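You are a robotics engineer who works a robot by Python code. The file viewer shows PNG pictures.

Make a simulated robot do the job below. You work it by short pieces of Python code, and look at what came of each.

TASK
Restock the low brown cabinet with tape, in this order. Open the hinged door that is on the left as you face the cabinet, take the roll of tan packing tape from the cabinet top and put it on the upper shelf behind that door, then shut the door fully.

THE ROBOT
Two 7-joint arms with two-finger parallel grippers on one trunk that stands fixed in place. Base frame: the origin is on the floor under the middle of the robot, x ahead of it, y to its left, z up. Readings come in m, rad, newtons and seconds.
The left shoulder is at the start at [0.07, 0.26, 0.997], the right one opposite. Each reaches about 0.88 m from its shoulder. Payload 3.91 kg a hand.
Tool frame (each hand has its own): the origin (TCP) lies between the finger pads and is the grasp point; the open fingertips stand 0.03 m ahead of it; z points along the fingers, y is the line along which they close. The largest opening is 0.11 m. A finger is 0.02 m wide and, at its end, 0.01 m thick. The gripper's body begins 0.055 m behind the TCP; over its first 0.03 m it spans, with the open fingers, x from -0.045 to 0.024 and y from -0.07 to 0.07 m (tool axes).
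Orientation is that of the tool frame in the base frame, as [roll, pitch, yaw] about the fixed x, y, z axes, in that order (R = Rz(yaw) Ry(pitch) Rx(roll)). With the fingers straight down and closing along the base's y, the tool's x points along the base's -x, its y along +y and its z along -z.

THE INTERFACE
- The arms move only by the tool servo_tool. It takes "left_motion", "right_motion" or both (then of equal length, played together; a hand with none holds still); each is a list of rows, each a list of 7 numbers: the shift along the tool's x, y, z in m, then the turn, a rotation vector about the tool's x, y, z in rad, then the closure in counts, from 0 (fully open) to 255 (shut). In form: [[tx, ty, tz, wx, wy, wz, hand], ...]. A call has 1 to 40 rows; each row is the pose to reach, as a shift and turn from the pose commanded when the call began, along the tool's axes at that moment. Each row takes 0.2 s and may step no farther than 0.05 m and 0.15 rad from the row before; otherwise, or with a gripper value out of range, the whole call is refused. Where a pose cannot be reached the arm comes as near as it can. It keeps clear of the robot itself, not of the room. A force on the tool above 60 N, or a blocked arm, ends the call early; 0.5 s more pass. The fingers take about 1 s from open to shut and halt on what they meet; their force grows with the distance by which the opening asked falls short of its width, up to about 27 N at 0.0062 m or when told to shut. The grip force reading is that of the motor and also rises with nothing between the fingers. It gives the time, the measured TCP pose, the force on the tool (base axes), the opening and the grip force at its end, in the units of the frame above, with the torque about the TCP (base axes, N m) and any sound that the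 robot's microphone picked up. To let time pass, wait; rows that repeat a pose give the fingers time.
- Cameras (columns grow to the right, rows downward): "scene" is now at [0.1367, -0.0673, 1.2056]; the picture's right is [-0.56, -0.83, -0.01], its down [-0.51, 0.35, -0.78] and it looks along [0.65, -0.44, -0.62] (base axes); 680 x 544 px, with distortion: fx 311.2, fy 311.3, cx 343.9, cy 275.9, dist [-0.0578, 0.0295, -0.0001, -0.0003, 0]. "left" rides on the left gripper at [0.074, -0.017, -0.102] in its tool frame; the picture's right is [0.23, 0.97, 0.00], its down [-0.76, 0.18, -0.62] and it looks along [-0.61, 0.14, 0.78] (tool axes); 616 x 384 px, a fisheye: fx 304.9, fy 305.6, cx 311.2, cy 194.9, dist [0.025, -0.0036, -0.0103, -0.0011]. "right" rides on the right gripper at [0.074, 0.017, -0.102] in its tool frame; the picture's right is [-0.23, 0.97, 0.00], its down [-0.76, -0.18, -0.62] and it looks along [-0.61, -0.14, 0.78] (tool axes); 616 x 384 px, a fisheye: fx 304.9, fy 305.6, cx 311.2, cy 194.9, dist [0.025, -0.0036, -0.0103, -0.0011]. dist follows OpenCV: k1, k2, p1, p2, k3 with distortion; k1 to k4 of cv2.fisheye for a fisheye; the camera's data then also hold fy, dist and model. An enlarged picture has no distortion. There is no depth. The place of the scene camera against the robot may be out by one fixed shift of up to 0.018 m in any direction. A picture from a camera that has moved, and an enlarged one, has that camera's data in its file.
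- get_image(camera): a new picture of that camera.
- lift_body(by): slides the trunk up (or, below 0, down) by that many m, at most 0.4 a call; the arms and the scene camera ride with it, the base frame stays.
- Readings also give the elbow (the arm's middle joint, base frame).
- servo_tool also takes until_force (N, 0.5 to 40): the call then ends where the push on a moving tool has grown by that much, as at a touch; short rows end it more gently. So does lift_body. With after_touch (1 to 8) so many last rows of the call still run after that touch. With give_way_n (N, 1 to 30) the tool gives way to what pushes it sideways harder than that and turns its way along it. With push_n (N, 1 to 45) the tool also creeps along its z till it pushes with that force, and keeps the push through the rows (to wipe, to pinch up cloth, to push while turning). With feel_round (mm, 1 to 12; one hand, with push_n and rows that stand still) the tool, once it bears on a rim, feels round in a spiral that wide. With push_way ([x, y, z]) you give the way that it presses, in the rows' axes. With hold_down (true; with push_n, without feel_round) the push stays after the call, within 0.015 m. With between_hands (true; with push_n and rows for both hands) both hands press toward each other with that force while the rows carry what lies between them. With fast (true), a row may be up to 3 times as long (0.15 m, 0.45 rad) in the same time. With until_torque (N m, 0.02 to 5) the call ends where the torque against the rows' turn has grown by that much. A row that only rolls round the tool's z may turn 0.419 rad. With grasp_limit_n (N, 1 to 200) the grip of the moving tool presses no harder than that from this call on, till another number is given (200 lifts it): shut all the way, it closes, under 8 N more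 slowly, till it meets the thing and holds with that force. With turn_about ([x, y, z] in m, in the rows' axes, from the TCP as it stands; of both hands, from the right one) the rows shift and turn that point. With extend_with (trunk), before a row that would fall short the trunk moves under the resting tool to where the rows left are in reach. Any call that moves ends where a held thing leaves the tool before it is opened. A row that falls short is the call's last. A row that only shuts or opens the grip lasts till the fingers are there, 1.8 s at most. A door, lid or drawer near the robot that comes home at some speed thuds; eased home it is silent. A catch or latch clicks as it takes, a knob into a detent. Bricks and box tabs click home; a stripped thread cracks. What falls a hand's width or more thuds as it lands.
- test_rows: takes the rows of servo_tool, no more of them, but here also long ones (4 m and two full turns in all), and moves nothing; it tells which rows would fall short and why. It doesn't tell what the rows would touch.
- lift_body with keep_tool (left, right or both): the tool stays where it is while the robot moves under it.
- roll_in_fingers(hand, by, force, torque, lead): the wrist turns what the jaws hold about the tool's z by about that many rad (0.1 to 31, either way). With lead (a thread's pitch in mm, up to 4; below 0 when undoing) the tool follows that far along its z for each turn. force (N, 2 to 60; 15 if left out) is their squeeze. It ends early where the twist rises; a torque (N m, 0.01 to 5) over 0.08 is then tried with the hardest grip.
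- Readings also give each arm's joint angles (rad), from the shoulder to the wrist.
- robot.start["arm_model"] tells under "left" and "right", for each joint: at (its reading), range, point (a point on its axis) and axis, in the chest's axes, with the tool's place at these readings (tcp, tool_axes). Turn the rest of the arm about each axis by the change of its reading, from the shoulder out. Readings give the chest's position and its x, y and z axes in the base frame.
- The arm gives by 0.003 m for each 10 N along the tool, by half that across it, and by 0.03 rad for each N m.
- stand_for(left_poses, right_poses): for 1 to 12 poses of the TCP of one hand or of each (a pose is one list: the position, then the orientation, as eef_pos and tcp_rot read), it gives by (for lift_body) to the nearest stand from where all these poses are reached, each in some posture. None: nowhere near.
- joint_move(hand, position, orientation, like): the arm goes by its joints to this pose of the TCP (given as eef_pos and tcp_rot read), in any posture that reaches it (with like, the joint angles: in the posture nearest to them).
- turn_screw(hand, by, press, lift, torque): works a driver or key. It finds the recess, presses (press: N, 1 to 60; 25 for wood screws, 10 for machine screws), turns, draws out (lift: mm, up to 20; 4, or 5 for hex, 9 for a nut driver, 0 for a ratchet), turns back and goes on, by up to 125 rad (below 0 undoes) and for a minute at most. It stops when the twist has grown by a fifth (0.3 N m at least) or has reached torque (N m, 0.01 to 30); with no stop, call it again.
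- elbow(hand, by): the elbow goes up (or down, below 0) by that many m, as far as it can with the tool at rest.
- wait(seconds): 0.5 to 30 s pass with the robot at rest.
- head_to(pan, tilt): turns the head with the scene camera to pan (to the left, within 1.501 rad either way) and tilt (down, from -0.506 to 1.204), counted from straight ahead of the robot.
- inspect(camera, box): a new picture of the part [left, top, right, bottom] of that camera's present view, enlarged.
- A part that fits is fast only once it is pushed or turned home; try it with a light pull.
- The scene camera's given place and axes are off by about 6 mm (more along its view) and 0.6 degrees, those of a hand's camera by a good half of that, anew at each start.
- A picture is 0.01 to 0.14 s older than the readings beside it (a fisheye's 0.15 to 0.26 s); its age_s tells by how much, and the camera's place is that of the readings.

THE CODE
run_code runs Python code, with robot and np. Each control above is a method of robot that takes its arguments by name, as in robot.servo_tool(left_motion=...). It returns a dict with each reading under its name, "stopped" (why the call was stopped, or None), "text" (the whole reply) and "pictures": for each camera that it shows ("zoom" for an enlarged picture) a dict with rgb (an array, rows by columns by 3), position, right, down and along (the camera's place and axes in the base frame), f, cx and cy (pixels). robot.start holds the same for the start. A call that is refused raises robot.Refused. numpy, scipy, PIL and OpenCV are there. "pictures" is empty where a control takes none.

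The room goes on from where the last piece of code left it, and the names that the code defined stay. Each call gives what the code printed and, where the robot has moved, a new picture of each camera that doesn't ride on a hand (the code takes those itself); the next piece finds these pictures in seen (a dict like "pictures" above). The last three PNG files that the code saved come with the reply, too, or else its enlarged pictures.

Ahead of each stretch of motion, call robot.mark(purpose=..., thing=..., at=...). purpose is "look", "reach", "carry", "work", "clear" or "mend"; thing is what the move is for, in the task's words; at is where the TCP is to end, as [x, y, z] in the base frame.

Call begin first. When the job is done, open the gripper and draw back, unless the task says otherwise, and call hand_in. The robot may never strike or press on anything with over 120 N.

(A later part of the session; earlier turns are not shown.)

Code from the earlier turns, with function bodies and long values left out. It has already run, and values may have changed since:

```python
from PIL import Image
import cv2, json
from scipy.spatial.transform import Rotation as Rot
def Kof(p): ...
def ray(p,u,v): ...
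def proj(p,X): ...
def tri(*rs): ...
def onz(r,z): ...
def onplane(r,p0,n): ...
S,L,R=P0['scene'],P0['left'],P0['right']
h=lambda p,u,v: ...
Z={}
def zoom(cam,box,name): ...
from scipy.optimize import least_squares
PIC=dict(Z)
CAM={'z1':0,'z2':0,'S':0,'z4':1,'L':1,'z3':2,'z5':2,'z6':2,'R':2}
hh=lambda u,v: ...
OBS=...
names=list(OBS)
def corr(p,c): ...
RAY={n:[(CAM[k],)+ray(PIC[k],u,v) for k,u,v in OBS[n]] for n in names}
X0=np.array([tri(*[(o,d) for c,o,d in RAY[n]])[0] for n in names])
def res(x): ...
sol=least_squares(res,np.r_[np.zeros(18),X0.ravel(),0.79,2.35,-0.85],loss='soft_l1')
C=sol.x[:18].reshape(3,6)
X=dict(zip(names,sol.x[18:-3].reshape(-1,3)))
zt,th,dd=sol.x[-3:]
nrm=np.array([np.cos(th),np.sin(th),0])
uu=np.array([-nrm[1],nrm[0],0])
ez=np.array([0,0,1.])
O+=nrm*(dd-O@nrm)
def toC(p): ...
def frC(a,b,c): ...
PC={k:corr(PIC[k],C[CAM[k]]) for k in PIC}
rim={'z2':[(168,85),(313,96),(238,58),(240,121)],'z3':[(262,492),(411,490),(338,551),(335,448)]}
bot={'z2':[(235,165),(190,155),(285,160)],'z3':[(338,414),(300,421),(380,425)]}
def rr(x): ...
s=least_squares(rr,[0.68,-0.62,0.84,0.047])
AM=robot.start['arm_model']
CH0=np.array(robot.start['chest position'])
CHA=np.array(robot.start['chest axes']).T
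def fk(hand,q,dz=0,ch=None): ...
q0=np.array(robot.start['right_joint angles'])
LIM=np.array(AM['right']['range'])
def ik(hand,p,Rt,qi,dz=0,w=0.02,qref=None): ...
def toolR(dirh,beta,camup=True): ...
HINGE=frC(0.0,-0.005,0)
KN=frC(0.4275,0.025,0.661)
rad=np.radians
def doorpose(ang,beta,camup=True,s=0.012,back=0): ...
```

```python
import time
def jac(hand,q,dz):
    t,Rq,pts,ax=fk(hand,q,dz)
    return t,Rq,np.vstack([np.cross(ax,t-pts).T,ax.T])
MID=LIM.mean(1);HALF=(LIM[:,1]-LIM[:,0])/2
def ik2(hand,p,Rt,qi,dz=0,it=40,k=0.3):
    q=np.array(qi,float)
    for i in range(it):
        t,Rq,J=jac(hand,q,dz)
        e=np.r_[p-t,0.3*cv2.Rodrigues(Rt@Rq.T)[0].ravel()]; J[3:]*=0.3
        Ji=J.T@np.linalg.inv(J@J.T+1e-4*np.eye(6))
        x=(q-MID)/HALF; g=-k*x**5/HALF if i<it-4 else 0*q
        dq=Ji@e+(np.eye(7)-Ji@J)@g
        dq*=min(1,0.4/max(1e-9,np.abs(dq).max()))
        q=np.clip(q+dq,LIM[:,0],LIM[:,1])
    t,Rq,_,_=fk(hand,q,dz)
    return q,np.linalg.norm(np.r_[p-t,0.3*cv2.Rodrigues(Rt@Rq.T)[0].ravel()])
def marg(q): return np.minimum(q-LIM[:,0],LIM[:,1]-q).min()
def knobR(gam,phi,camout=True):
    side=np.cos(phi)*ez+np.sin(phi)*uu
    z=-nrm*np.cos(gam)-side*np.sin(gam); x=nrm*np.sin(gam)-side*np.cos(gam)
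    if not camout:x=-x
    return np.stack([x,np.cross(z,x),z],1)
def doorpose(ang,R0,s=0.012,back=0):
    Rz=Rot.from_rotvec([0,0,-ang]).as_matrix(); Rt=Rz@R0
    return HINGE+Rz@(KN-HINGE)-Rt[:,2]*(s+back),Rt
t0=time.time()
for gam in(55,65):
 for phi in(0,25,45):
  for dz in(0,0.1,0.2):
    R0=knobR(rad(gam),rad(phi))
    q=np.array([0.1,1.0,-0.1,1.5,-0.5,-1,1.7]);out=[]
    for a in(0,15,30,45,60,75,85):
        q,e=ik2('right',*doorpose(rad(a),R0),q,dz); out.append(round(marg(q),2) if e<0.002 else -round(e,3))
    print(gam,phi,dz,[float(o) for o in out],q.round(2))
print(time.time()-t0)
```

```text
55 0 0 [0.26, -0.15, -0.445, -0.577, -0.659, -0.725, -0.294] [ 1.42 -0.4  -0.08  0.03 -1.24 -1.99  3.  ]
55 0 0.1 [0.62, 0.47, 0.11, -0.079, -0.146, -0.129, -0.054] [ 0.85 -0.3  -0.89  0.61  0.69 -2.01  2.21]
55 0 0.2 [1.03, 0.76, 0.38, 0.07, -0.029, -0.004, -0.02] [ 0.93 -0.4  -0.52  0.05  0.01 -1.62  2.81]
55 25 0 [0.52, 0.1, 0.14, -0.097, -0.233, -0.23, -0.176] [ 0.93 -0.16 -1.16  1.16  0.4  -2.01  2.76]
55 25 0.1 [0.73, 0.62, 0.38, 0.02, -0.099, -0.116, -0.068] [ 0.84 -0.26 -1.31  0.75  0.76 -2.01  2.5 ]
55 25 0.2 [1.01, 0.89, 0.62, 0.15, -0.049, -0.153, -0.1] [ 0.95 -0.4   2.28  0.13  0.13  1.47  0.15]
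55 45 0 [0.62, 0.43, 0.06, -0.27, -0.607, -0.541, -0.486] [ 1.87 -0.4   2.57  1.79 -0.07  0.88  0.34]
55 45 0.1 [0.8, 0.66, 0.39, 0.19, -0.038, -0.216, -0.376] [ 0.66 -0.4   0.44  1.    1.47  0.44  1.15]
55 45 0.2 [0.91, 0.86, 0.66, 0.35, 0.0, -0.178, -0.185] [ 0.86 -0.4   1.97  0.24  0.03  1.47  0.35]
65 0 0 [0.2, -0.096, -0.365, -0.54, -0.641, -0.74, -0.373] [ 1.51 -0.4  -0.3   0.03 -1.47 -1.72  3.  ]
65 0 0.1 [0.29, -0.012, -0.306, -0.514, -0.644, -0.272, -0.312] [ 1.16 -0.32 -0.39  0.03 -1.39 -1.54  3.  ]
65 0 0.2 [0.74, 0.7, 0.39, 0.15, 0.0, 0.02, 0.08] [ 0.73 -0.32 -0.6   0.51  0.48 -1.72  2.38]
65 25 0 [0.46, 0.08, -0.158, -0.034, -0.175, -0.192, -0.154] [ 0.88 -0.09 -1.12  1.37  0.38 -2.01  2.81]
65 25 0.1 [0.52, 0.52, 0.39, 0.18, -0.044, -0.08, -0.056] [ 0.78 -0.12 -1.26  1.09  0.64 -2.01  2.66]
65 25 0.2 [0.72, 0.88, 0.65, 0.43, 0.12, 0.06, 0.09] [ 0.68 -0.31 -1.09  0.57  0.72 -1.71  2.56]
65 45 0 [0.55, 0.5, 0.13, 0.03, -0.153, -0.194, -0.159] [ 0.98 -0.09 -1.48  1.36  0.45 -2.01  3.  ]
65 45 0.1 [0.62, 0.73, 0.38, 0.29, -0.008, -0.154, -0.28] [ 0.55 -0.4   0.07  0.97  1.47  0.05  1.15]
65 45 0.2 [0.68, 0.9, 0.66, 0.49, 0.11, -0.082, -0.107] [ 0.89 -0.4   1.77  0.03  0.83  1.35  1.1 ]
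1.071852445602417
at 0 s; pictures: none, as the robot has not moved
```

```python
def ik3(hand,p,Rt,qi,dz=0,wl=0.03,wc=0.0):
    qi=np.array(qi,float)
    def f(q):
        t,Rq,_,_=fk(hand,q,dz)
        return np.r_[(t-p)*10,cv2.Rodrigues(Rq@Rt.T)[0].ravel()*3,wl*((q-MID)/HALF)**3,wc*(q-qi)]
    s=least_squares(f,np.clip(qi,LIM[:,0]+.011,LIM[:,1]-.011),bounds=(LIM[:,0]+.01,LIM[:,1]-.01),max_nfev=150)
    return s.x,np.linalg.norm(s.fun[:6])/10
t0=time.time()
for gam,phi,dz,co in[(45,0,0,False),(40,0,0,False),(55,0,0,True),(55,0,0.1,True),(55,25,0,True)]:
    R0=knobR(rad(gam),rad(phi),co); print(gam,phi,dz,co)
    q=np.array([1.0,1.0,-1.6,1.8,-0.5,-0.5,-2.5 if co else 0.5])
    for a in(0,15,30,45,60,75,85):
        q,e=ik3('right',*doorpose(rad(a),R0),q,dz); print(' ',a,q.round(2),round(e,3),fk('right',q,dz)[2][3].round(2))
print(time.time()-t0)
```

```text
45 0 0 False
  0 [ 0.81  1.34 -1.09  1.73 -0.83 -0.86 -0.74] 0.0 [ 0.16 -0.62  0.93]
  15 [ 1.78  0.92 -2.45  2.05 -1.37 -0.85  0.74] 0.0 [ 0.31 -0.55  1.02]
  30 [ 1.78  0.45 -2.56  2.15 -1.46 -0.43  1.49] 0.019 [ 0.42 -0.41  1.04]
  45 [ 1.79  0.04 -2.56  2.08 -1.35  0.01  1.88] 0.0 [ 0.45 -0.26  1.05]
  60 [ 1.78 -0.19 -2.51  1.72 -1.32  0.43  1.9 ] 0.0 [ 0.44 -0.17  1.05]
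  75 [ 1.69 -0.39 -2.56  1.15 -1.46  0.78  1.72] 0.016 [ 0.42 -0.1   1.01]
  85 [ 1.67 -0.39 -2.56  0.96 -1.46  0.89  1.74] 0.066 [ 0.41 -0.1   1.01]
40 0 0 False
  0 [ 0.84  1.36 -1.21  1.77 -0.65 -0.95 -0.79] 0.0 [ 0.16 -0.62  0.93]
  15 [ 1.76  0.81 -2.56  2.05 -1.43 -0.9   0.95] 0.0 [ 0.34 -0.52  1.02]
  30 [ 1.76  0.42 -2.56  2.1  -1.46 -0.4   1.47] 0.042 [ 0.42 -0.4   1.04]
  45 [ 1.74 -0.   -2.56  2.03 -1.43  0.05  1.9 ] 0.0 [ 0.45 -0.24  1.04]
  60 [ 1.75 -0.25 -2.56  1.65 -1.37  0.49  1.86] 0.0 [ 0.43 -0.15  1.04]
  75 [ 1.7  -0.39 -2.56  1.21 -1.46  0.78  1.75] 0.037 [ 0.41 -0.1   1.02]
  85 [ 1.68 -0.39 -2.56  1.01 -1.46  0.89  1.77] 0.086 [ 0.41 -0.1   1.01]
55 0 0 True
  0 [ 1.91  0.98 -2.56  1.79 -1.   -0.65 -2.99] 0.079 [ 0.29 -0.56  1.05]
  15 [ 1.77  1.09 -2.26  2.   -1.3  -0.69 -2.72] 0.0 [ 0.27 -0.58  1.02]
  30 [ 1.85  0.56 -2.56  2.2  -1.35 -0.44 -1.78] 0.0 [ 0.4  -0.45  1.06]
  45 [ 1.84  0.19 -2.51  2.14 -1.27 -0.06 -1.34] 0.0 [ 0.44 -0.31  1.07]
  60 [ 1.83 -0.04 -2.42  1.84 -1.25  0.31 -1.2 ] 0.0 [ 0.44 -0.22  1.07]
  75 [ 1.76 -0.29 -2.48  1.3  -1.29  0.69 -1.27] 0.0 [ 0.43 -0.13  1.04]
  85 [ 1.65 -0.39 -2.51  0.88 -1.46  0.84 -1.42] 0.029 [ 0.41 -0.1   1.  ]
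55 0 0.1 True
  0 [ 1.62  0.87 -2.56  1.58 -0.78 -0.66 -2.99] 0.082 [ 0.33 -0.54  1.08]
  15 [ 1.36  1.07 -2.04  1.8  -1.08 -0.84 -2.92] 0.0 [ 0.27 -0.58  1.04]
  30 [ 1.55  0.56 -2.48  1.96 -1.31 -0.6  -1.87] 0.0 [ 0.4  -0.45  1.07]
  45 [ 1.57  0.19 -2.51  1.91 -1.29 -0.22 -1.41] 0.0 [ 0.45 -0.31  1.07]
  60 [ 1.56 -0.05 -2.44  1.61 -1.29  0.16 -1.27] 0.0 [ 0.45 -0.22  1.07]
  75 [ 1.48 -0.33 -2.53  0.99 -1.34  0.58 -1.39] 0.0 [ 0.42 -0.12  1.04]
  85 [ 1.43 -0.39 -2.54  0.71 -1.38  0.71 -1.42] 0.042 [ 0.41 -0.1   1.02]
55 25 0 True
  0 [ 1.97  1.14 -2.56  1.84 -0.7  -0.64 -2.99] 0.117 [ 0.24 -0.6   1.04]
  15 [ 1.97  1.33 -2.56  2.13 -0.68 -0.88 -2.99] 0.017 [ 0.18 -0.62  1.02]
  30 [ 1.76  0.68 -2.56  2.35 -1.46 -0.95 -1.41] 0.011 [ 0.38 -0.48  1.03]
  45 [ 1.76  0.07 -2.56  2.34 -1.46 -0.43 -0.7 ] 0.008 [ 0.45 -0.27  1.04]
  60 [ 1.82 -0.21 -2.47  2.03 -1.32  0.02 -0.66] 0.0 [ 0.43 -0.16  1.06]
  75 [ 1.75 -0.39 -2.45  1.43 -1.41  0.4  -0.87] 0.0 [ 0.41 -0.1   1.04]
  85 [ 1.7  -0.39 -2.41  1.14 -1.46  0.48 -0.97] 0.047 [ 0.41 -0.1   1.02]
0.9402892589569092
at 0 s; pictures: none, as the robot has not moved
```

```python
t0=time.time()
for gam in(55,60):
 for phi in(0,15,30):
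  for dz in(0.15,0.2,0.24,0.28):
    R0=knobR(rad(gam),rad(phi))
    q=np.array([0.1,1.0,-0.1,1.5,-0.5,-1,1.7]);out=[];qs={}
    for a in(0,15,30,45,55,65,70,75,80):
        q,e=ik3('right',*doorpose(rad(a),R0),q,dz); out.append(round(marg(q),2) if e<0.002 else -round(e,3));qs[a]=q
    print(gam,phi,dz,[float(o) for o in out],qs[70].round(2))
print(time.time()-t0)
```

```text
55 0 0.15 [0.92, 0.61, 0.24, -0.018, -0.05, -0.062, -0.056, -0.041, 0.01] [ 0.53 -0.04 -0.72  1.08  0.   -2.    2.57]
55 0 0.2 [1.04, 0.76, 0.37, 0.07, -0.013, -0.021, -0.015, -0.002, 0.11] [ 0.49 -0.03 -0.74  1.08  0.01 -2.    2.6 ]
55 0 0.24 [1.01, 0.86, 0.49, 0.18, 0.06, 0.04, 0.09, 0.17, -0.005] [ 0.54 -0.07 -1.01  0.86  0.72 -1.92  2.07]
55 0 0.28 [0.81, 0.95, 0.64, 0.3, 0.2, 0.23, 0.23, 0.11, -0.026] [ 0.54 -0.18 -0.86  0.6   0.62 -1.69  2.1 ]
55 15 0.15 [0.89, 0.74, 0.47, 0.06, -0.026, -0.046, -0.047, -0.038, -0.02] [ 0.5   0.07 -0.93  1.29  0.   -2.    2.82]
55 15 0.2 [0.96, 0.88, 0.61, 0.18, 0.02, -0.009, -0.008, 0.01, 0.12] [ 0.48  0.05 -0.96  1.23  0.02 -2.    2.85]
55 15 0.24 [0.99, 0.9, 0.69, 0.29, 0.13, 0.07, 0.1, 0.2, 0.07] [ 0.54 -0.02 -1.26  0.97  0.81 -1.91  2.28]
55 15 0.28 [0.77, 0.87, 0.77, 0.43, 0.27, 0.26, 0.26, 0.14, -0.017] [ 0.5  -0.14 -1.12  0.68  0.83 -1.66  2.2 ]
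55 30 0.15 [0.9, 0.75, 0.54, 0.1, -0.014, -0.071, -0.097, -0.028, -0.003] [ 0.19 -0.39 -0.31  1.23  1.46 -0.49  1.01]
55 30 0.2 [1.02, 0.86, 0.7, 0.21, 0.01, -0.045, -0.022, 0.01, 0.11] [ 0.64 -0.15 -1.69  0.67  1.46 -2.    1.96]
55 30 0.24 [0.86, 0.94, 0.79, 0.29, 0.07, -0.022, 0.1, 0.19, 0.06] [ 0.58 -0.01 -1.55  0.96  0.91 -1.9   2.48]
55 30 0.28 [0.62, 0.87, 0.79, 0.35, 0.15, 0.28, 0.25, 0.13, -0.019] [ 0.49 -0.15 -1.35  0.65  0.95 -1.62  2.37]
60 0 0.15 [0.79, 0.56, 0.25, -0.009, -0.039, -0.052, -0.049, -0.038, -0.02] [ 0.46  0.   -0.67  1.25  0.   -2.    2.55]
60 0 0.2 [0.94, 0.71, 0.39, 0.11, -0.003, -0.013, -0.009, 0.01, 0.13] [ 0.44  0.   -0.69  1.21  0.01 -2.    2.57]
60 0 0.24 [0.95, 0.83, 0.52, 0.22, 0.1, 0.07, 0.1, 0.2, 0.11] [ 0.5  -0.03 -0.96  0.99  0.7  -1.91  2.07]
60 0 0.28 [0.74, 0.89, 0.67, 0.35, 0.24, 0.24, 0.27, 0.16, -0.012] [ 0.49 -0.13 -0.84  0.73  0.73 -1.69  2.  ]
60 15 0.15 [0.73, 0.77, 0.51, 0.13, -0.011, -0.033, -0.036, -0.031, -0.017] [ 0.45  0.11 -0.9   1.42  0.   -2.    2.8 ]
60 15 0.2 [0.86, 0.89, 0.68, 0.25, 0.08, 0.01, 0.01, 0.01, 0.12] [ 0.5   0.11 -1.11  1.32  0.38 -2.    2.6 ]
60 15 0.24 [0.92, 0.85, 0.81, 0.37, 0.2, 0.12, 0.13, 0.21, 0.12] [ 0.51  0.04 -1.23  1.09  0.8  -1.88  2.28]
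60 15 0.28 [0.7, 0.85, 0.8, 0.52, 0.34, 0.29, 0.32, 0.18, -0.002] [ 0.46 -0.08 -1.11  0.83  0.88 -1.66  2.15]
60 30 0.15 [0.71, 0.78, 0.51, 0.13, -0.007, -0.058, -0.082, -0.039, -0.009] [ 0.15 -0.39 -0.33  1.33  1.46 -0.53  0.97]
60 30 0.2 [0.82, 0.87, 0.66, 0.26, 0.04, -0.03, -0.052, -0.005, 0.14] [ 0.26 -0.39 -0.35  1.01  1.46 -0.6   1.19]
60 30 0.24 [0.79, 0.96, 0.8, 0.35, 0.12, -0.007, -0.019, 0.23, 0.11] [ 0.44 -0.39 -0.64  0.51  1.46 -0.9   1.6 ]
60 30 0.28 [0.52, 0.88, 0.76, 0.41, 0.2, 0.01, 0.33, 0.17, -0.005] [ 0.47 -0.08 -1.38  0.8   1.01 -1.62  2.34]
7.738489866256714
at 0 s; pictures: none, as the robot has not moved
```

```python
def state(r,hand='right'):
    return np.array(r[hand+'_eef_pos']),Rot.from_euler('xyz',r[hand+'_tcp_rot']).as_matrix()
def draw(p,lines,name,scale=1):
    im=np.ascontiguousarray(cv2.resize(p['rgb'],None,fx=scale,fy=scale,interpolation=cv2.INTER_CUBIC))
    for pts,col in lines:
        uv=(proj(p,pts)+.5)*scale-.5
        if len(uv)==1: cv2.drawMarker(im,tuple(int(round(v)) for v in uv[0]),col,cv2.MARKER_CROSS,9,1)
        else: cv2.polylines(im,[np.round(uv*16).astype(np.int32)],False,col,1,cv2.LINE_AA,4)
    Image.fromarray(im).save(name+'.png')
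p=zoom('scene',[390,0,560,190],'z7')
t,Rt=state(robot.start)
T=lambda pts:np.array(pts)@Rt.T+t
draw(corr(p,C[0]),[(T([[-.045,.07,-.055],[.024,.07,-.055],[.024,-.07,-.055],[.024,-.07,-.085],[.024,.07,-.085],[-.045,.07,-.085],[-.045,.07,-.055]]),(255,0,0)),(T([[.074,.017,-.102]]),(0,255,0)),(T([[-.01,.055,.03],[.01,.055,.03]]),(255,0,0)),(T([[-.01,-.055,.03],[.01,-.055,.03]]),(255,0,0)),(T([[0,0,0],[0,0,-.19]]),(0,0,255))],'z7',1.5)
p=zoom('right',[195,78,259,142],'z8')
circ=lambda c,r,e1,e2:np.array([c+r*(np.cos(a)*e1+np.sin(a)*e2) for a in np.linspace(0,2*np.pi,40)])
draw(corr(p,C[2]),[(circ(frC(.4275,.027,.661),.0165,uu,ez),(255,0,0)),([frC(.4275,0,.661),frC(.4275,.035,.661)],(0,255,0))],'z8')
p=zoom('scene',[270,200,350,400],'z9')
```

```text
z7 (545, 680, 3) 859.3 -31.3 783.6
z8 (616, 616, 3) 2297.9 990.0 994.7
z9 (545, 680, 3) 840.5 432.4 206.2
at 0 s; pictures: z7.png, z8.png, z9.png
```

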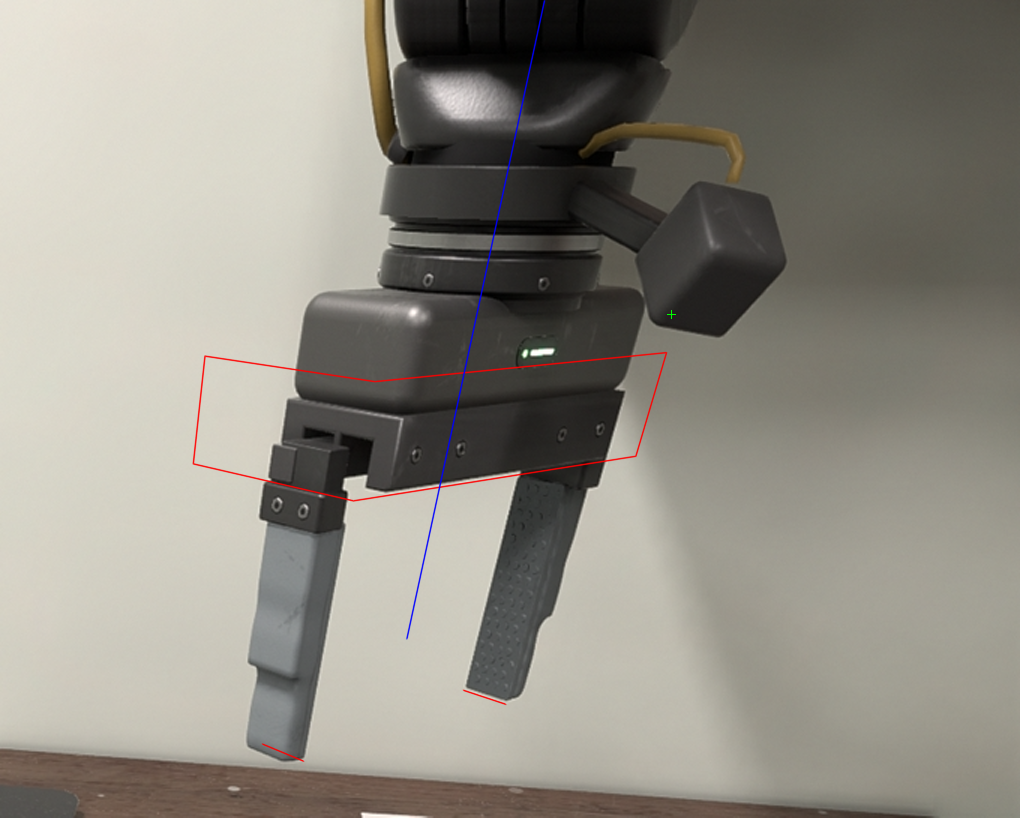

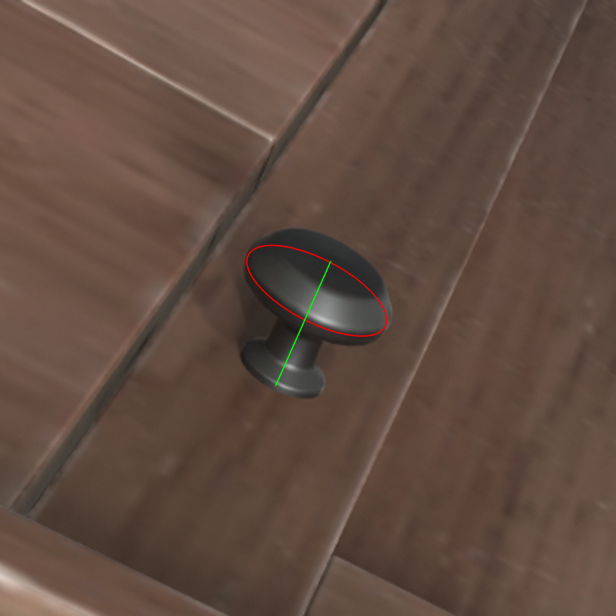

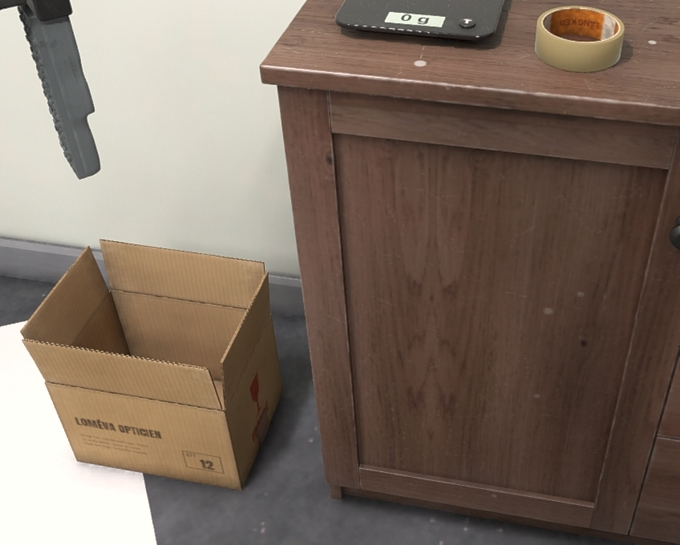

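```python
KN=frC(0.4272,0.027,0.661)
def rows_to(p0,R0,poses,grips):
    if np.isscalar(grips): grips=[grips]*len(poses)
    return [[float(v) for v in np.r_[R0.T@(p-p0),Rot.from_matrix(R0.T@Rt).as_rotvec(),g]] for (p,Rt),g in zip(poses,grips)]
RK=knobR(rad(57),rad(10))
p0,R0=state(robot.start)
for dz in(0.22,0.26):
    ps=[doorpose(0,RK,0.01,0.08)]+[doorpose(rad(a),RK,0.01) for a in range(0,85,5)]
    ps=[(p-[0,0,dz],Rt) for p,Rt in ps]
    r=robot.test_rows(right_motion=rows_to(p0,R0,ps,0)); print(dz,r['text'])
pl=lambda p,Rt:[float(v) for v in np.r_[p,Rot.from_matrix(Rt).as_euler('xyz')]]
print(robot.stand_for(right_poses=[pl(*doorpose(rad(a),RK,0.01)) for a in (0,20,40,50,60,70,75)])['text'])
```

```text
0.22 right hand would fall short: row 1, 2, 3, 4, 5, 6, 7, 8, 9, 10, 11, 12, 13, 14, 15, 16, 17, 18 (row 1: joint 1 at its end (1 is at the shoulder); short by 0.083 m and 0.14 rad; another posture of the arm reaches the last pose; with extend_with the robot looks for a place from which the rows are in reach)
0.26 right hand would fall short: row 1, 2, 3, 4, 5, 6, 7, 8, 9, 10, 11, 12, 13, 14, 15, 16, 17, 18 (row 1: joint 1 at its end (1 is at the shoulder); short by 0.123 m and 0.192 rad; the last pose is in reach with the trunk moved by -0.05 m; with extend_with the robot looks for a place from which the rows are in reach)
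by: None
at 0 s; pictures: scene
```

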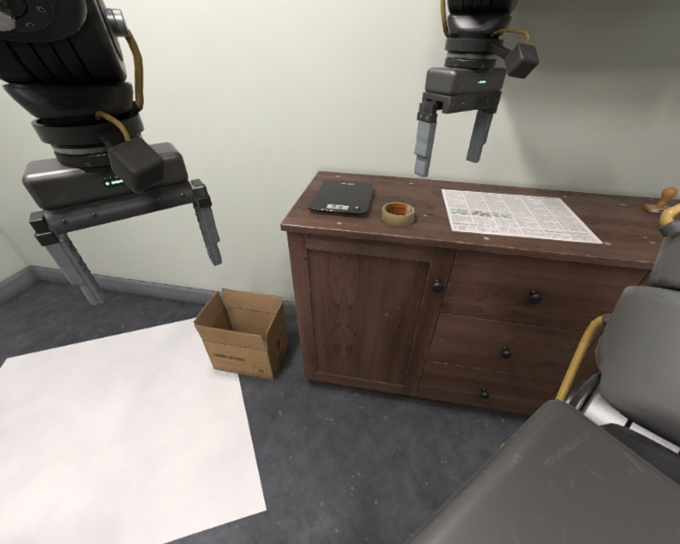

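```python
for gam,phi in[(57,10),(62,15),(50,0)]:
    Rk=knobR(rad(gam),rad(phi))
    print(gam,phi,[(a,robot.stand_for(right_poses=[pl(*doorpose(rad(a),Rk,0.01))])['by']) for a in (0,30,40,50,55,60,65,70,75,80)])
```

```text
57 10 [(0, 0.0), (30, -0.1), (40, 0.1), (50, 0.2), (55, 0.2), (60, 0.2), (65, 0.3), (70, None), (75, 0.2), (80, None)]
62 15 [(0, 0.0), (30, 0.0), (40, 0.1), (50, 0.2), (55, 0.2), (60, 0.2), (65, 0.2), (70, 0.2), (75, 0.2), (80, 0.2)]
50 0 [(0, 0.0), (30, 0.1), (40, 0.2), (50, 0.3), (55, 0.3), (60, 0.3), (65, None), (70, 0.2), (75, None), (80, None)]
at 0 s; pictures: scene
```

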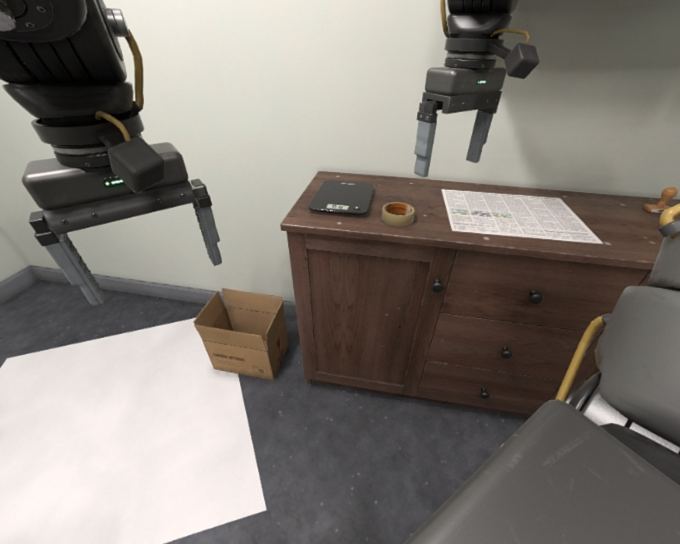

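```python
RK=knobR(rad(62),rad(15))
pg,_=doorpose(0,RK,0.01)
robot.mark(purpose='reach',thing='knob of the left door',at=[float(v) for v in pg])
r=robot.lift_body(by=0.24,keep_tool='right'); print(r['text'])
q=np.array(r['right_joint angles']); DZ=r['chest position'][2]-CH0[2]
for back in(0.09,0.15):
    qg,e=ik3('right',*doorpose(0,RK,0.01,back),[0.1,1.0,-0.1,1.5,-0.5,-1,1.7],DZ); print(qg,e)
    for s in np.linspace(0,1,11):
        t,Rq,pts,_=fk('right',q+(qg-q)*s,DZ); print(round(s,1),toC(t),Rq[:,2],toC(pts[3]))
```

```text
time: 4.0
left_eef_pos: [0.4545, -0.0437, 1.2627]
left_tcp_rot: [3.14, 0.0, 3.14]
left_force: [-0.6, 0.1, 0.2]
left_torque: [-0.02, -0.01, 0.01]
left_grip_width: 0.1101
left_gripper_force: 0.1
left_joint angles: [2.548, -0.134, -2.058, 1.497, -0.967, 1.007, -3.002]
left_elbow: [0.2893, 0.1789, 1.5377]
right_eef_pos: [0.4285, -0.4681, 1.0743]
right_tcp_rot: [3.139, 0.0, -3.14]
right_force: [-0.1, 0.2, 0.2]
right_torque: [-0.03, 0.01, 0.01]
right_grip_width: 0.1101
right_gripper_force: 0.1
right_joint angles: [-0.564, 2.225, 0.41, 2.026, -1.1, 0.37, 2.433]
right_elbow: [0.222, -0.5517, 1.4242]
trunk travel left (down, up): [-0.747, 0.193]
chest position: [0.0007, -0.0084, 1.2379]
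chest axes: [[1.0, 0.0, -0.0001], [0.0, 1.0, 0.0068], [0.0001, -0.0068, 1.0]]
head pan, tilt: [-0.6, 0.667]
[-0.0355  0.8322  0.1432  1.3904 -0.7955 -0.6361  1.6782] 7.443079169775676e-06
0.0 [0.3574 0.2151 1.075 ] [-0.001  -0.0048 -1.    ] [0.5688 0.2968 1.4249]
0.1 [0.3666 0.1753 1.0705] [ 0.1562  0.0422 -0.9868] [0.6126 0.2973 1.3945]
0.2 [0.3818 0.1375 1.0623] [ 0.2987  0.0595 -0.9525] [0.6506 0.301  1.3579]
0.3 [0.4016 0.1033 1.0482] [ 0.4184  0.0499 -0.9069] [0.6814 0.3073 1.3161]
0.4 [0.424  0.0746 1.0265] [ 0.5103  0.0189 -0.8598] [0.7042 0.3159 1.2701]
0.5 [0.446  0.0526 0.9963] [ 0.5718 -0.026  -0.82  ] [0.7183 0.3264 1.2213]
0.6 [0.4647 0.0385 0.9574] [ 0.6034 -0.076  -0.7938] [0.7233 0.3383 1.171 ]
0.7 [0.4768 0.0332 0.9108] [ 0.6075 -0.122  -0.7849] [0.719  0.3515 1.1207]
0.8 [0.4797 0.0372 0.8582] [ 0.5879 -0.1562 -0.7937] [0.7056 0.3657 1.072 ]
0.9 [0.4712 0.0508 0.8023] [ 0.5489 -0.1724 -0.8179] [0.6835 0.3808 1.0262]
1.0 [0.4501 0.0739 0.7463] [ 0.4948 -0.1668 -0.8529] [0.6534 0.3968 0.9848]
[-0.2001  1.0262  0.1216  1.6413 -0.8494 -0.6001  2.016 ] 1.323331507326894e-05
0.0 [0.3574 0.2151 1.075 ] [-0.001  -0.0048 -1.    ] [0.5688 0.2968 1.4249]
0.1 [0.3682 0.1856 1.0646] [ 0.1192  0.0302 -0.9924] [0.6059 0.2959 1.3978]
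0.2 [0.3818 0.1581 1.0514] [ 0.23    0.0463 -0.9721] [0.6391 0.2979 1.3665]
0.3 [0.3976 0.1335 1.0345] [ 0.3272  0.0446 -0.9439] [0.6677 0.3025 1.3315]
0.4 [0.4144 0.1127 1.0133] [ 0.4075  0.0276 -0.9128] [0.6912 0.3094 1.2934]
0.5 [0.4311 0.0964 0.9873] [ 0.4689 -0.001  -0.8833] [0.709  0.3184 1.2529]
0.6 [0.4463 0.0854 0.9566] [ 0.5105 -0.0371 -0.8591] [0.7207 0.3293 1.2107]
0.7 [0.4586 0.0801 0.9214] [ 0.5325 -0.0761 -0.843 ] [0.7262 0.342  1.1677]
0.8 [0.4663 0.081  0.8824] [ 0.536  -0.1133 -0.8366] [0.7254 0.3561 1.1247]
0.9 [0.4684 0.0883 0.8407] [ 0.5227 -0.1447 -0.8402] [0.7182 0.3714 1.0826]
1.0 [0.4638 0.1021 0.7974] [ 0.4948 -0.1668 -0.8528] [0.7049 0.388  1.0422]
at 4 s; pictures: scene
```

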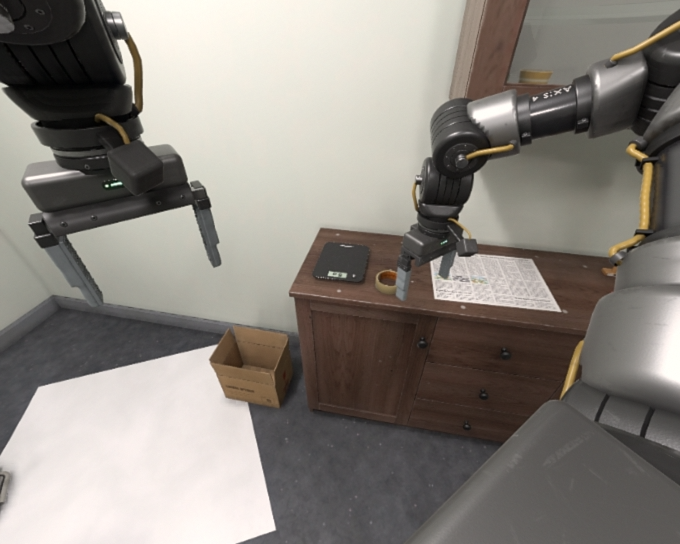

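```python
pp,Rt=doorpose(0,RK,0.01,0.15)
qg,e=ik3('right',pp,Rt,[0.1,1.0,-0.1,1.5,-0.5,-1,1.7],DZ)
r=robot.joint_move(hand='right',position=pl(pp,Rt)[:3],orientation=pl(pp,Rt)[3:],like=[float(v) for v in qg])
def show(r,hand='right'):
    print('t',r['time'],'stopped',r['stopped'],'pos',r[hand+'_eef_pos'],toC(r[hand+'_eef_pos']),'rot',r[hand+'_tcp_rot'],'\n F',r[hand+'_force'],'T',r[hand+'_torque'],'w',r[hand+'_grip_width'],r[hand+'_gripper_force'],'\n q',r[hand+'_joint angles'],'chest',r['chest position'])
    for l in r['text'].splitlines():
        if not l.startswith(('left_','right_','time','trunk travel','chest','head pan')): print(' >',l)
show(r)
p0,R0=state(r)
ps=[doorpose(rad(a),RK,0.01) for a in range(0,85,5)]
print(robot.test_rows(right_motion=rows_to(p0,R0,ps,0))['text'])
def pic(cam,name,sc=2):
    p=robot.get_image(camera=cam)['pictures'][cam]; Z[name]=p
    Image.fromarray(p['rgb']).resize((p['rgb'].shape[1]*sc,p['rgb'].shape[0]*sc),Image.LANCZOS).save(name+'.png'); return p
p=pic('right','r1')
u,v=proj(p,KN)[0]; print(u,v)
p=zoom('right',[int(u-45),int(v-45),int(u+45),int(v+45)],'r1z')
draw(p,[(circ(KN,.0165,uu,ez),(255,0,0)),([KN-.027*nrm,KN+.008*nrm],(0,255,0))],'r1z')
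```

```text
t 7.7 stopped None pos [0.4358, -0.6133, 0.7979] [0.4634 0.1023 0.7979] rot [2.846, 0.468, 2.231] 
 F [0.5, -0.2, -0.1] T [0.03, -0.01, -0.01] w 0.1101 0.0 
 q [-0.194, 1.016, 0.134, 1.667, -0.88, -0.627, 2.028] chest [0.0009, -0.0086, 1.2377]
every row is in reach
310.2440453143029 75.67532940965886
r1z (616, 616, 3) 1765.4 315.3 1056.7
at 8 s; pictures: scene, r1.png, r1z.png
```

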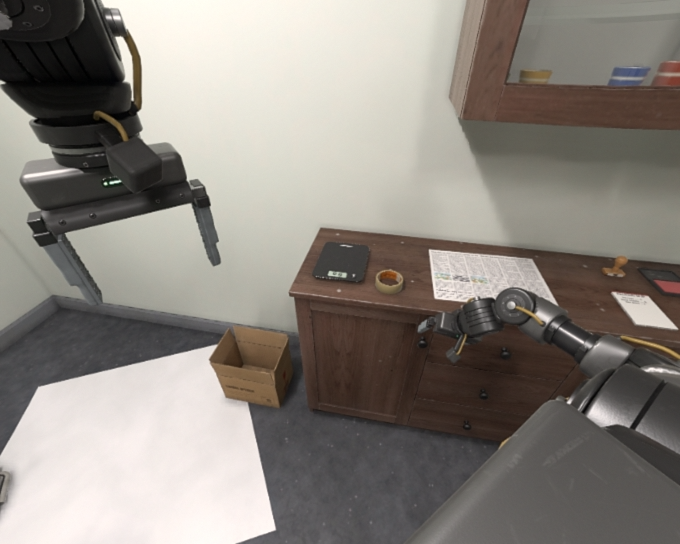

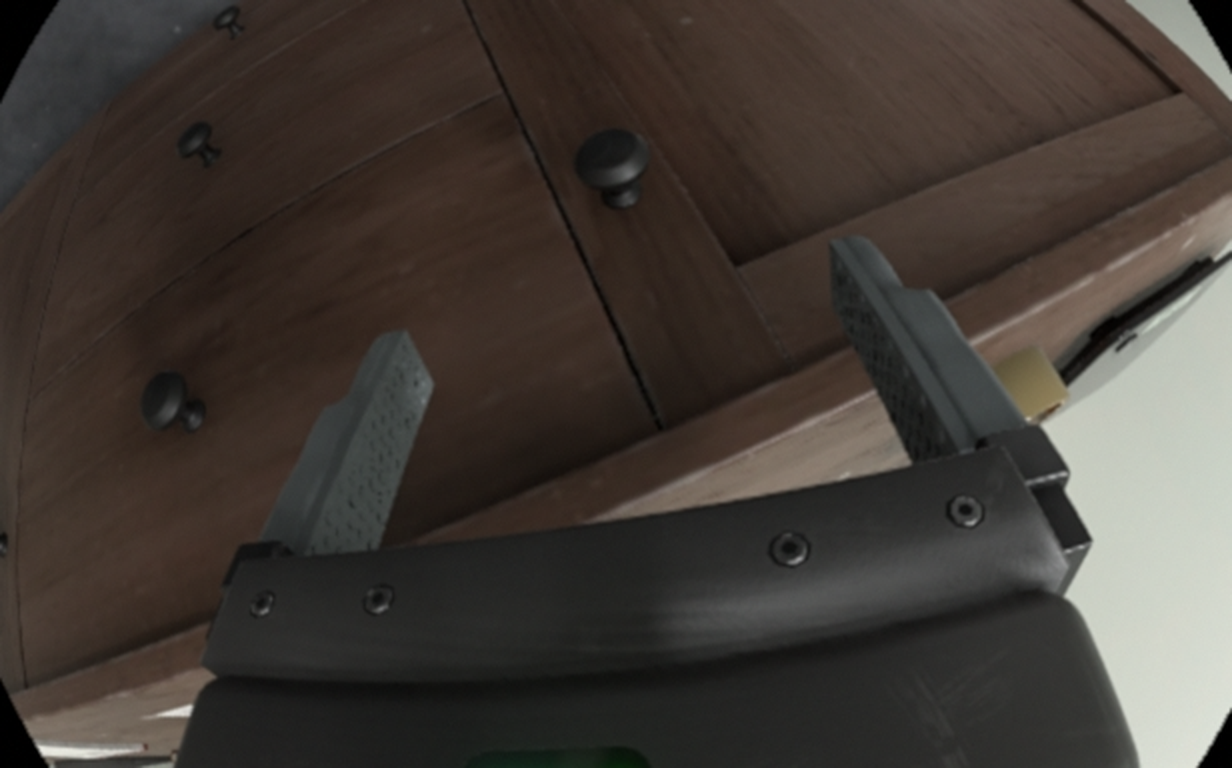

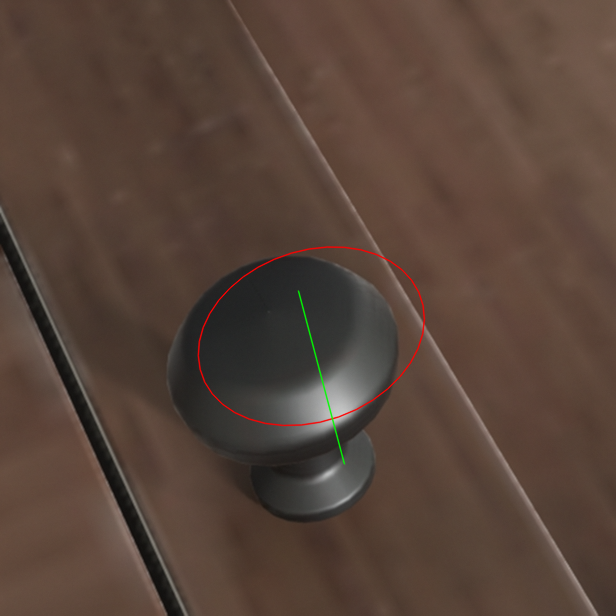

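```python
def camM(p): return np.stack([p['right'],p['down'],p['along']],1)
def corr2(p,c):
    M=camM(p); return corr(p,np.r_[M@c[:3],M@c[3:]])
PIC.update(r1=Z['r1'],r1z=Z['r1z']); CAM.update(r1=2,r1z=2)
OBS['knob']=[('z2',416,441),('z3',256.5,131.5),('z4',135,379),('r1z',283,360)]
for n,uv in dict(dk1=(165,400),dk2=(196,139),dk3=(227,18),pTR=(738,266),pTL=(1184,92)).items(): OBS[n].append(('r1',*hh(*uv)))
def BA():
    global CC,X,zt,th,dd
    names=list(OBS)
    RAY={n:[(CAM[k],camM(PIC[k]))+ray(PIC[k],u,v) for k,u,v in OBS[n]] for n in names}
    X0=np.array([tri(*[(o,d) for c,M,o,d in RAY[n]])[0] for n in names])
    def res(x):
        C=x[:18].reshape(3,6); X=x[18:-3].reshape(-1,3); zt,th,dd=x[-3:]; r=[]
        for i,n in enumerate(names):
            for c,M,o,d in RAY[n]:
                o2=o+M@C[c,:3]; d2=d+np.cross(M@C[c,3:],d); v=X[i]-o2
                r+=list(np.cross(v/np.linalg.norm(v),d2)/0.002)
        r+=list(C[0,:3]/0.01)+list(C[0,3:]/0.008)
        for c in(1,2): r+=list(C[c,:3]/0.0025)+list(C[c,3:]/0.005)
        I=names.index
        for n in['spotA','spotB','spotC','spotD','newsFL','newsFR','newsBR','topBL']: r.append((X[I(n),2]-zt)/0.001)
        nn=np.array([np.cos(th),np.sin(th),0])
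        for n in['pTR','pTL','pBL','dBL','dBR']: r.append((X[I(n)]@nn-dd)/0.001)
        r.append(X[I('paper'),2]/0.002)
        r+=list((X[I('dk1'),:2]-X[I('dk2'),:2])/0.001)+list((X[I('dk1'),:2]-X[I('dk3'),:2])/0.001)+list((X[I('pTL'),:2]-X[I('pBL'),:2])/0.001)
        r.append((X[I('dk1')]-X[I('knob')])@nn/0.001)
        r.append((X[I('pTR'),2]-X[I('pTL'),2])/0.001); r.append((X[I('dBR'),2]-X[I('dBL'),2])/0.001)
        return np.array(r)
    sol=least_squares(res,np.r_[np.zeros(18),X0.ravel(),0.8,2.36,-0.84],loss='soft_l1')
    CC=sol.x[:18].reshape(3,6); X=dict(zip(names,sol.x[18:-3].reshape(-1,3))); zt,th,dd=sol.x[-3:]
    print(CC,zt,np.degrees(th),dd,np.sqrt(np.mean(sol.fun**2)),np.abs(sol.fun).max())
    for n in names: print(n,toC(X[n]))
BA()
```

```text
[[ 0.0034  0.0056 -0.013   0.0021  0.0051 -0.0108]
 [-0.0005 -0.0005  0.0018 -0.0048  0.002   0.0007]
 [-0.0003 -0.0004 -0.0039  0.0035  0.0059  0.0027]] 0.802206203061453 135.4610853317535 -0.8421109520838079 0.5304761754760254 2.8052662020129904
knob [0.4293 0.027  0.6606]
spotA [ 0.1451 -0.0221  0.8018]
spotB [ 0.5269 -0.0165  0.8022]
spotC [ 0.3735 -0.1111  0.8025]
spotD [ 0.8318 -0.0535  0.8022]
newsFL [ 0.4433 -0.038   0.8022]
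newsFR [ 0.8202 -0.0511  0.8024]
newsBR [ 0.8115 -0.3278  0.8021]
pTR [0.4005 0.0012 0.7219]
pTL [0.0555 0.0012 0.7221]
pBL [0.0556 0.0012 0.1237]
dBL [0.0018 0.0015 0.0709]
dBR [0.4587 0.0005 0.0709]
tare [ 0.1832 -0.08    0.8209]
dk1 [0.688  0.0272 0.6622]
dk2 [0.688  0.0272 0.4257]
dk3 [0.6881 0.0272 0.1908]
paper [-0.0054  0.4574 -0.    ]
topBL [-0.0063 -0.3956  0.8022]
at 8 s; pictures: none, as the robot has not moved
```

```python
KN=frC(0.4293,0.0272,0.661); HINGE=frC(0.002,-0.005,0)
def smooth(n):
    s=np.arange(1,n+1)/n; return 0.5*s+0.5*(3*s**2-2*s**3)
def interp(A,B,ss):
    w=Rot.from_matrix(A[1].T@B[1]).as_rotvec()
    return [(A[0]+(B[0]-A[0])*s,A[1]@Rot.from_rotvec(w*s).as_matrix()) for s in ss]
cnt=lambda w:float(np.clip(255*(1-w/0.11),0,255))
A=state(r); B=doorpose(0,RK,0.010)
ss=smooth(7)
r=robot.servo_tool(right_motion=rows_to(*A,interp(A,B,ss),[cnt(0.11-0.055*min(1,1.3*s)) for s in ss])); show(r); print(B[0])
p=pic('right','r2'); u,v=proj(p,KN)[0]
p=zoom('right',[int(u-90),int(v-90),int(u+90),int(v+90)],'r2z')
draw(corr2(p,CC[2]),[(circ(KN,.0168,uu,ez),(255,0,0)),([KN-.027*nrm,KN+.008*nrm],(0,255,0))],'r2z')
```

```text
t 9.7 stopped None pos [0.5077, -0.6401, 0.669] [0.432  0.0322 0.669 ] rot [2.847, 0.474, 2.226] 
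 F [-1.5, -0.2, -0.3] T [0.0, -0.03, -0.02] w 0.0561 0.1 
 q [0.22, 0.778, -0.173, 0.969, -0.553, -0.449, 1.496] chest [0.0007, -0.0086, 1.2377]
 > right joints allow a turn about the tool's z of: [5.236, -5.934]
[ 0.5082 -0.6401  0.6695]
r2z (616, 616, 3) 967.6 315.8 403.6
at 10 s; pictures: scene, r2.png, r2z.png
```

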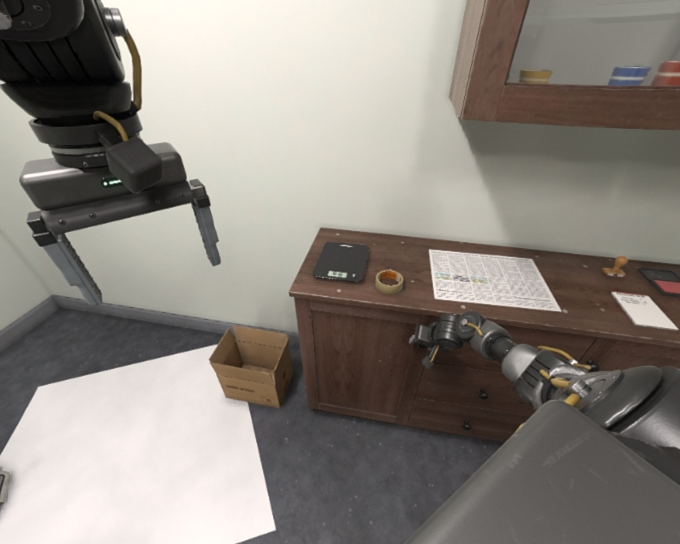

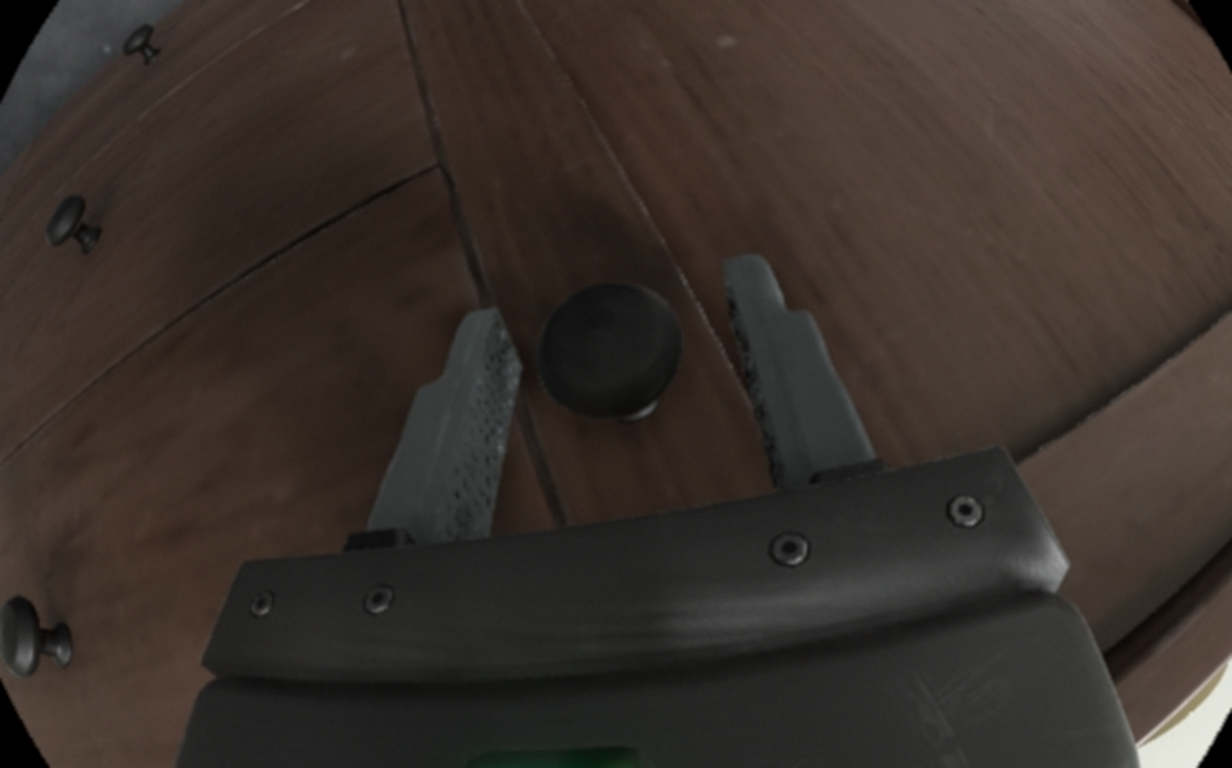

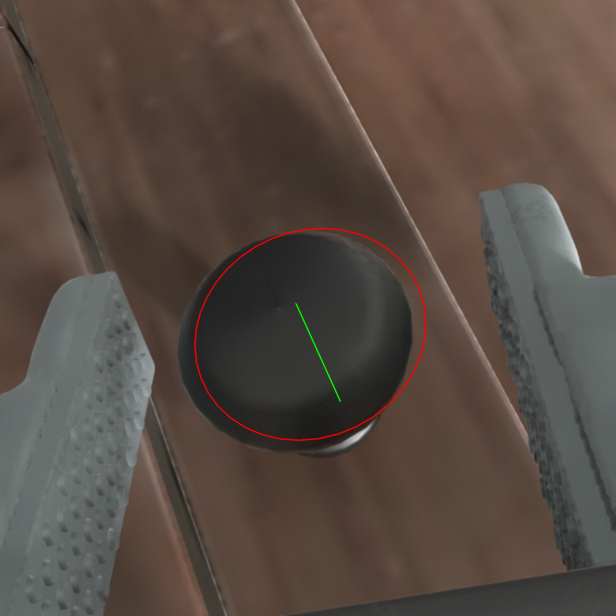

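```python
t,Rt=state(r); pc=corr2(Z['r2z'],CC[2])
print(proj(pc,np.array([[.01,-.028,.03],[.01,.028,.03],[-.01,-.028,.03]])@Rt.T+t))
for uv in[(115,272),(480,193),(154,370)]: print(Rt.T@(onplane(ray(pc,*uv),t+Rt[:,2]*.03,Rt[:,2])-t))
k=onplane(ray(pc,295,342),KN,nrm); print(Rt.T@(k-t),toC(k))
print(toC(tri(ray(pc,295,342),ray(corr2(Z['r1z'],CC[2]),283,360),ray(corr2(Z['z3'],CC[2]),256.5,131.5))[0]))
```

```text
[[114.5845 237.3028]
 [471.0539 160.726 ]
 [156.1313 339.7883]]
[ 0.0041 -0.0301  0.03  ]
[0.0045 0.0287 0.03  ]
[-0.0159 -0.0304  0.03  ]
[-0.0012 -0.0015  0.0084] [0.4317 0.0272 0.6621]
[0.43   0.0286 0.6626]
at 10 s; pictures: none, as the robot has not moved
```

```python
r=robot.servo_tool(right_motion=[[0,0,0,0,0,0,255]]); show(r)
p=zoom('right',[220,85,400,265],'r3z')
```

```text
t 10.6 stopped None pos [0.5081, -0.6402, 0.6695] [0.4318 0.0319 0.6695] rot [2.851, 0.474, 2.226] 
 F [-1.8, -1.3, 0.0] T [0.04, 0.05, -0.03] w 0.0337 27.4 
 q [0.22, 0.778, -0.173, 0.97, -0.555, -0.452, 1.496] chest [0.001, -0.009, 1.2377]
 > right joints allow a turn about the tool's z of: [5.236, -5.934]
r3z (616, 616, 3) 972.3 312.2 378.9
at 11 s; pictures: scene, r3z.png
```

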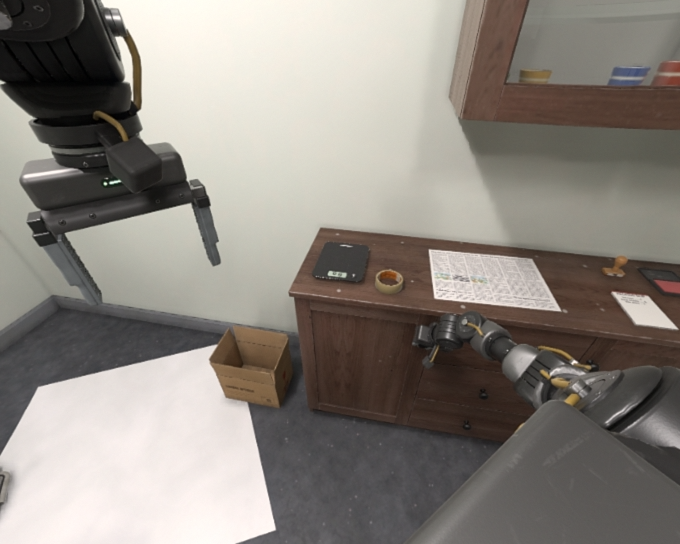

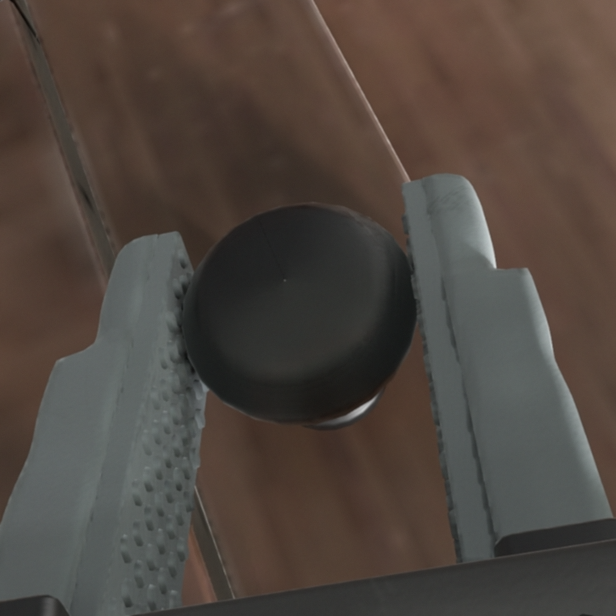

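```python
G0=state(r)
def arc(P,ang,H=None):
    H=HINGE if H is None else H
    Rz=Rot.from_rotvec([0,0,-ang]).as_matrix(); return H+Rz@(P[0]-H),Rz@P[1]
robot.mark(purpose='work',thing='left hinged door',at=[float(v) for v in arc(G0,rad(77))[0]])
angs=[0.4,1.0,2,3.5,5.5,8,11,14,17,20,22.5,24]
r=robot.servo_tool(right_motion=rows_to(*G0,[arc(G0,rad(a)) for a in angs],255),give_way_n=6); show(r)
print(toC(arc(G0,rad(24))[0]), np.degrees(Rot.from_matrix(state(r)[1]@G0[1].T).as_rotvec()))
p=zoom('right',[220,85,400,265],'r4z')
```

```text
t 13.6 stopped None pos [0.4189, -0.4828, 0.6705] [0.3823 0.2059 0.6705] rot [2.865, 0.475, 1.807] 
 F [-5.4, -2.8, -0.1] T [-0.02, 0.31, -0.21] w 0.0335 26.8 
 q [-0.133, 0.609, -0.232, 1.662, -0.093, -1.136, 1.775] chest [-0.0011, -0.0073, 1.2364]
 > right joints allow a turn about the tool's z of: [2.793, -6.283]
[0.3796 0.2035 0.6695] [ -0.362    0.6238 -24.3731]
r4z (616, 616, 3) 972.3 312.2 378.9
at 14 s; pictures: scene, r4z.png
```

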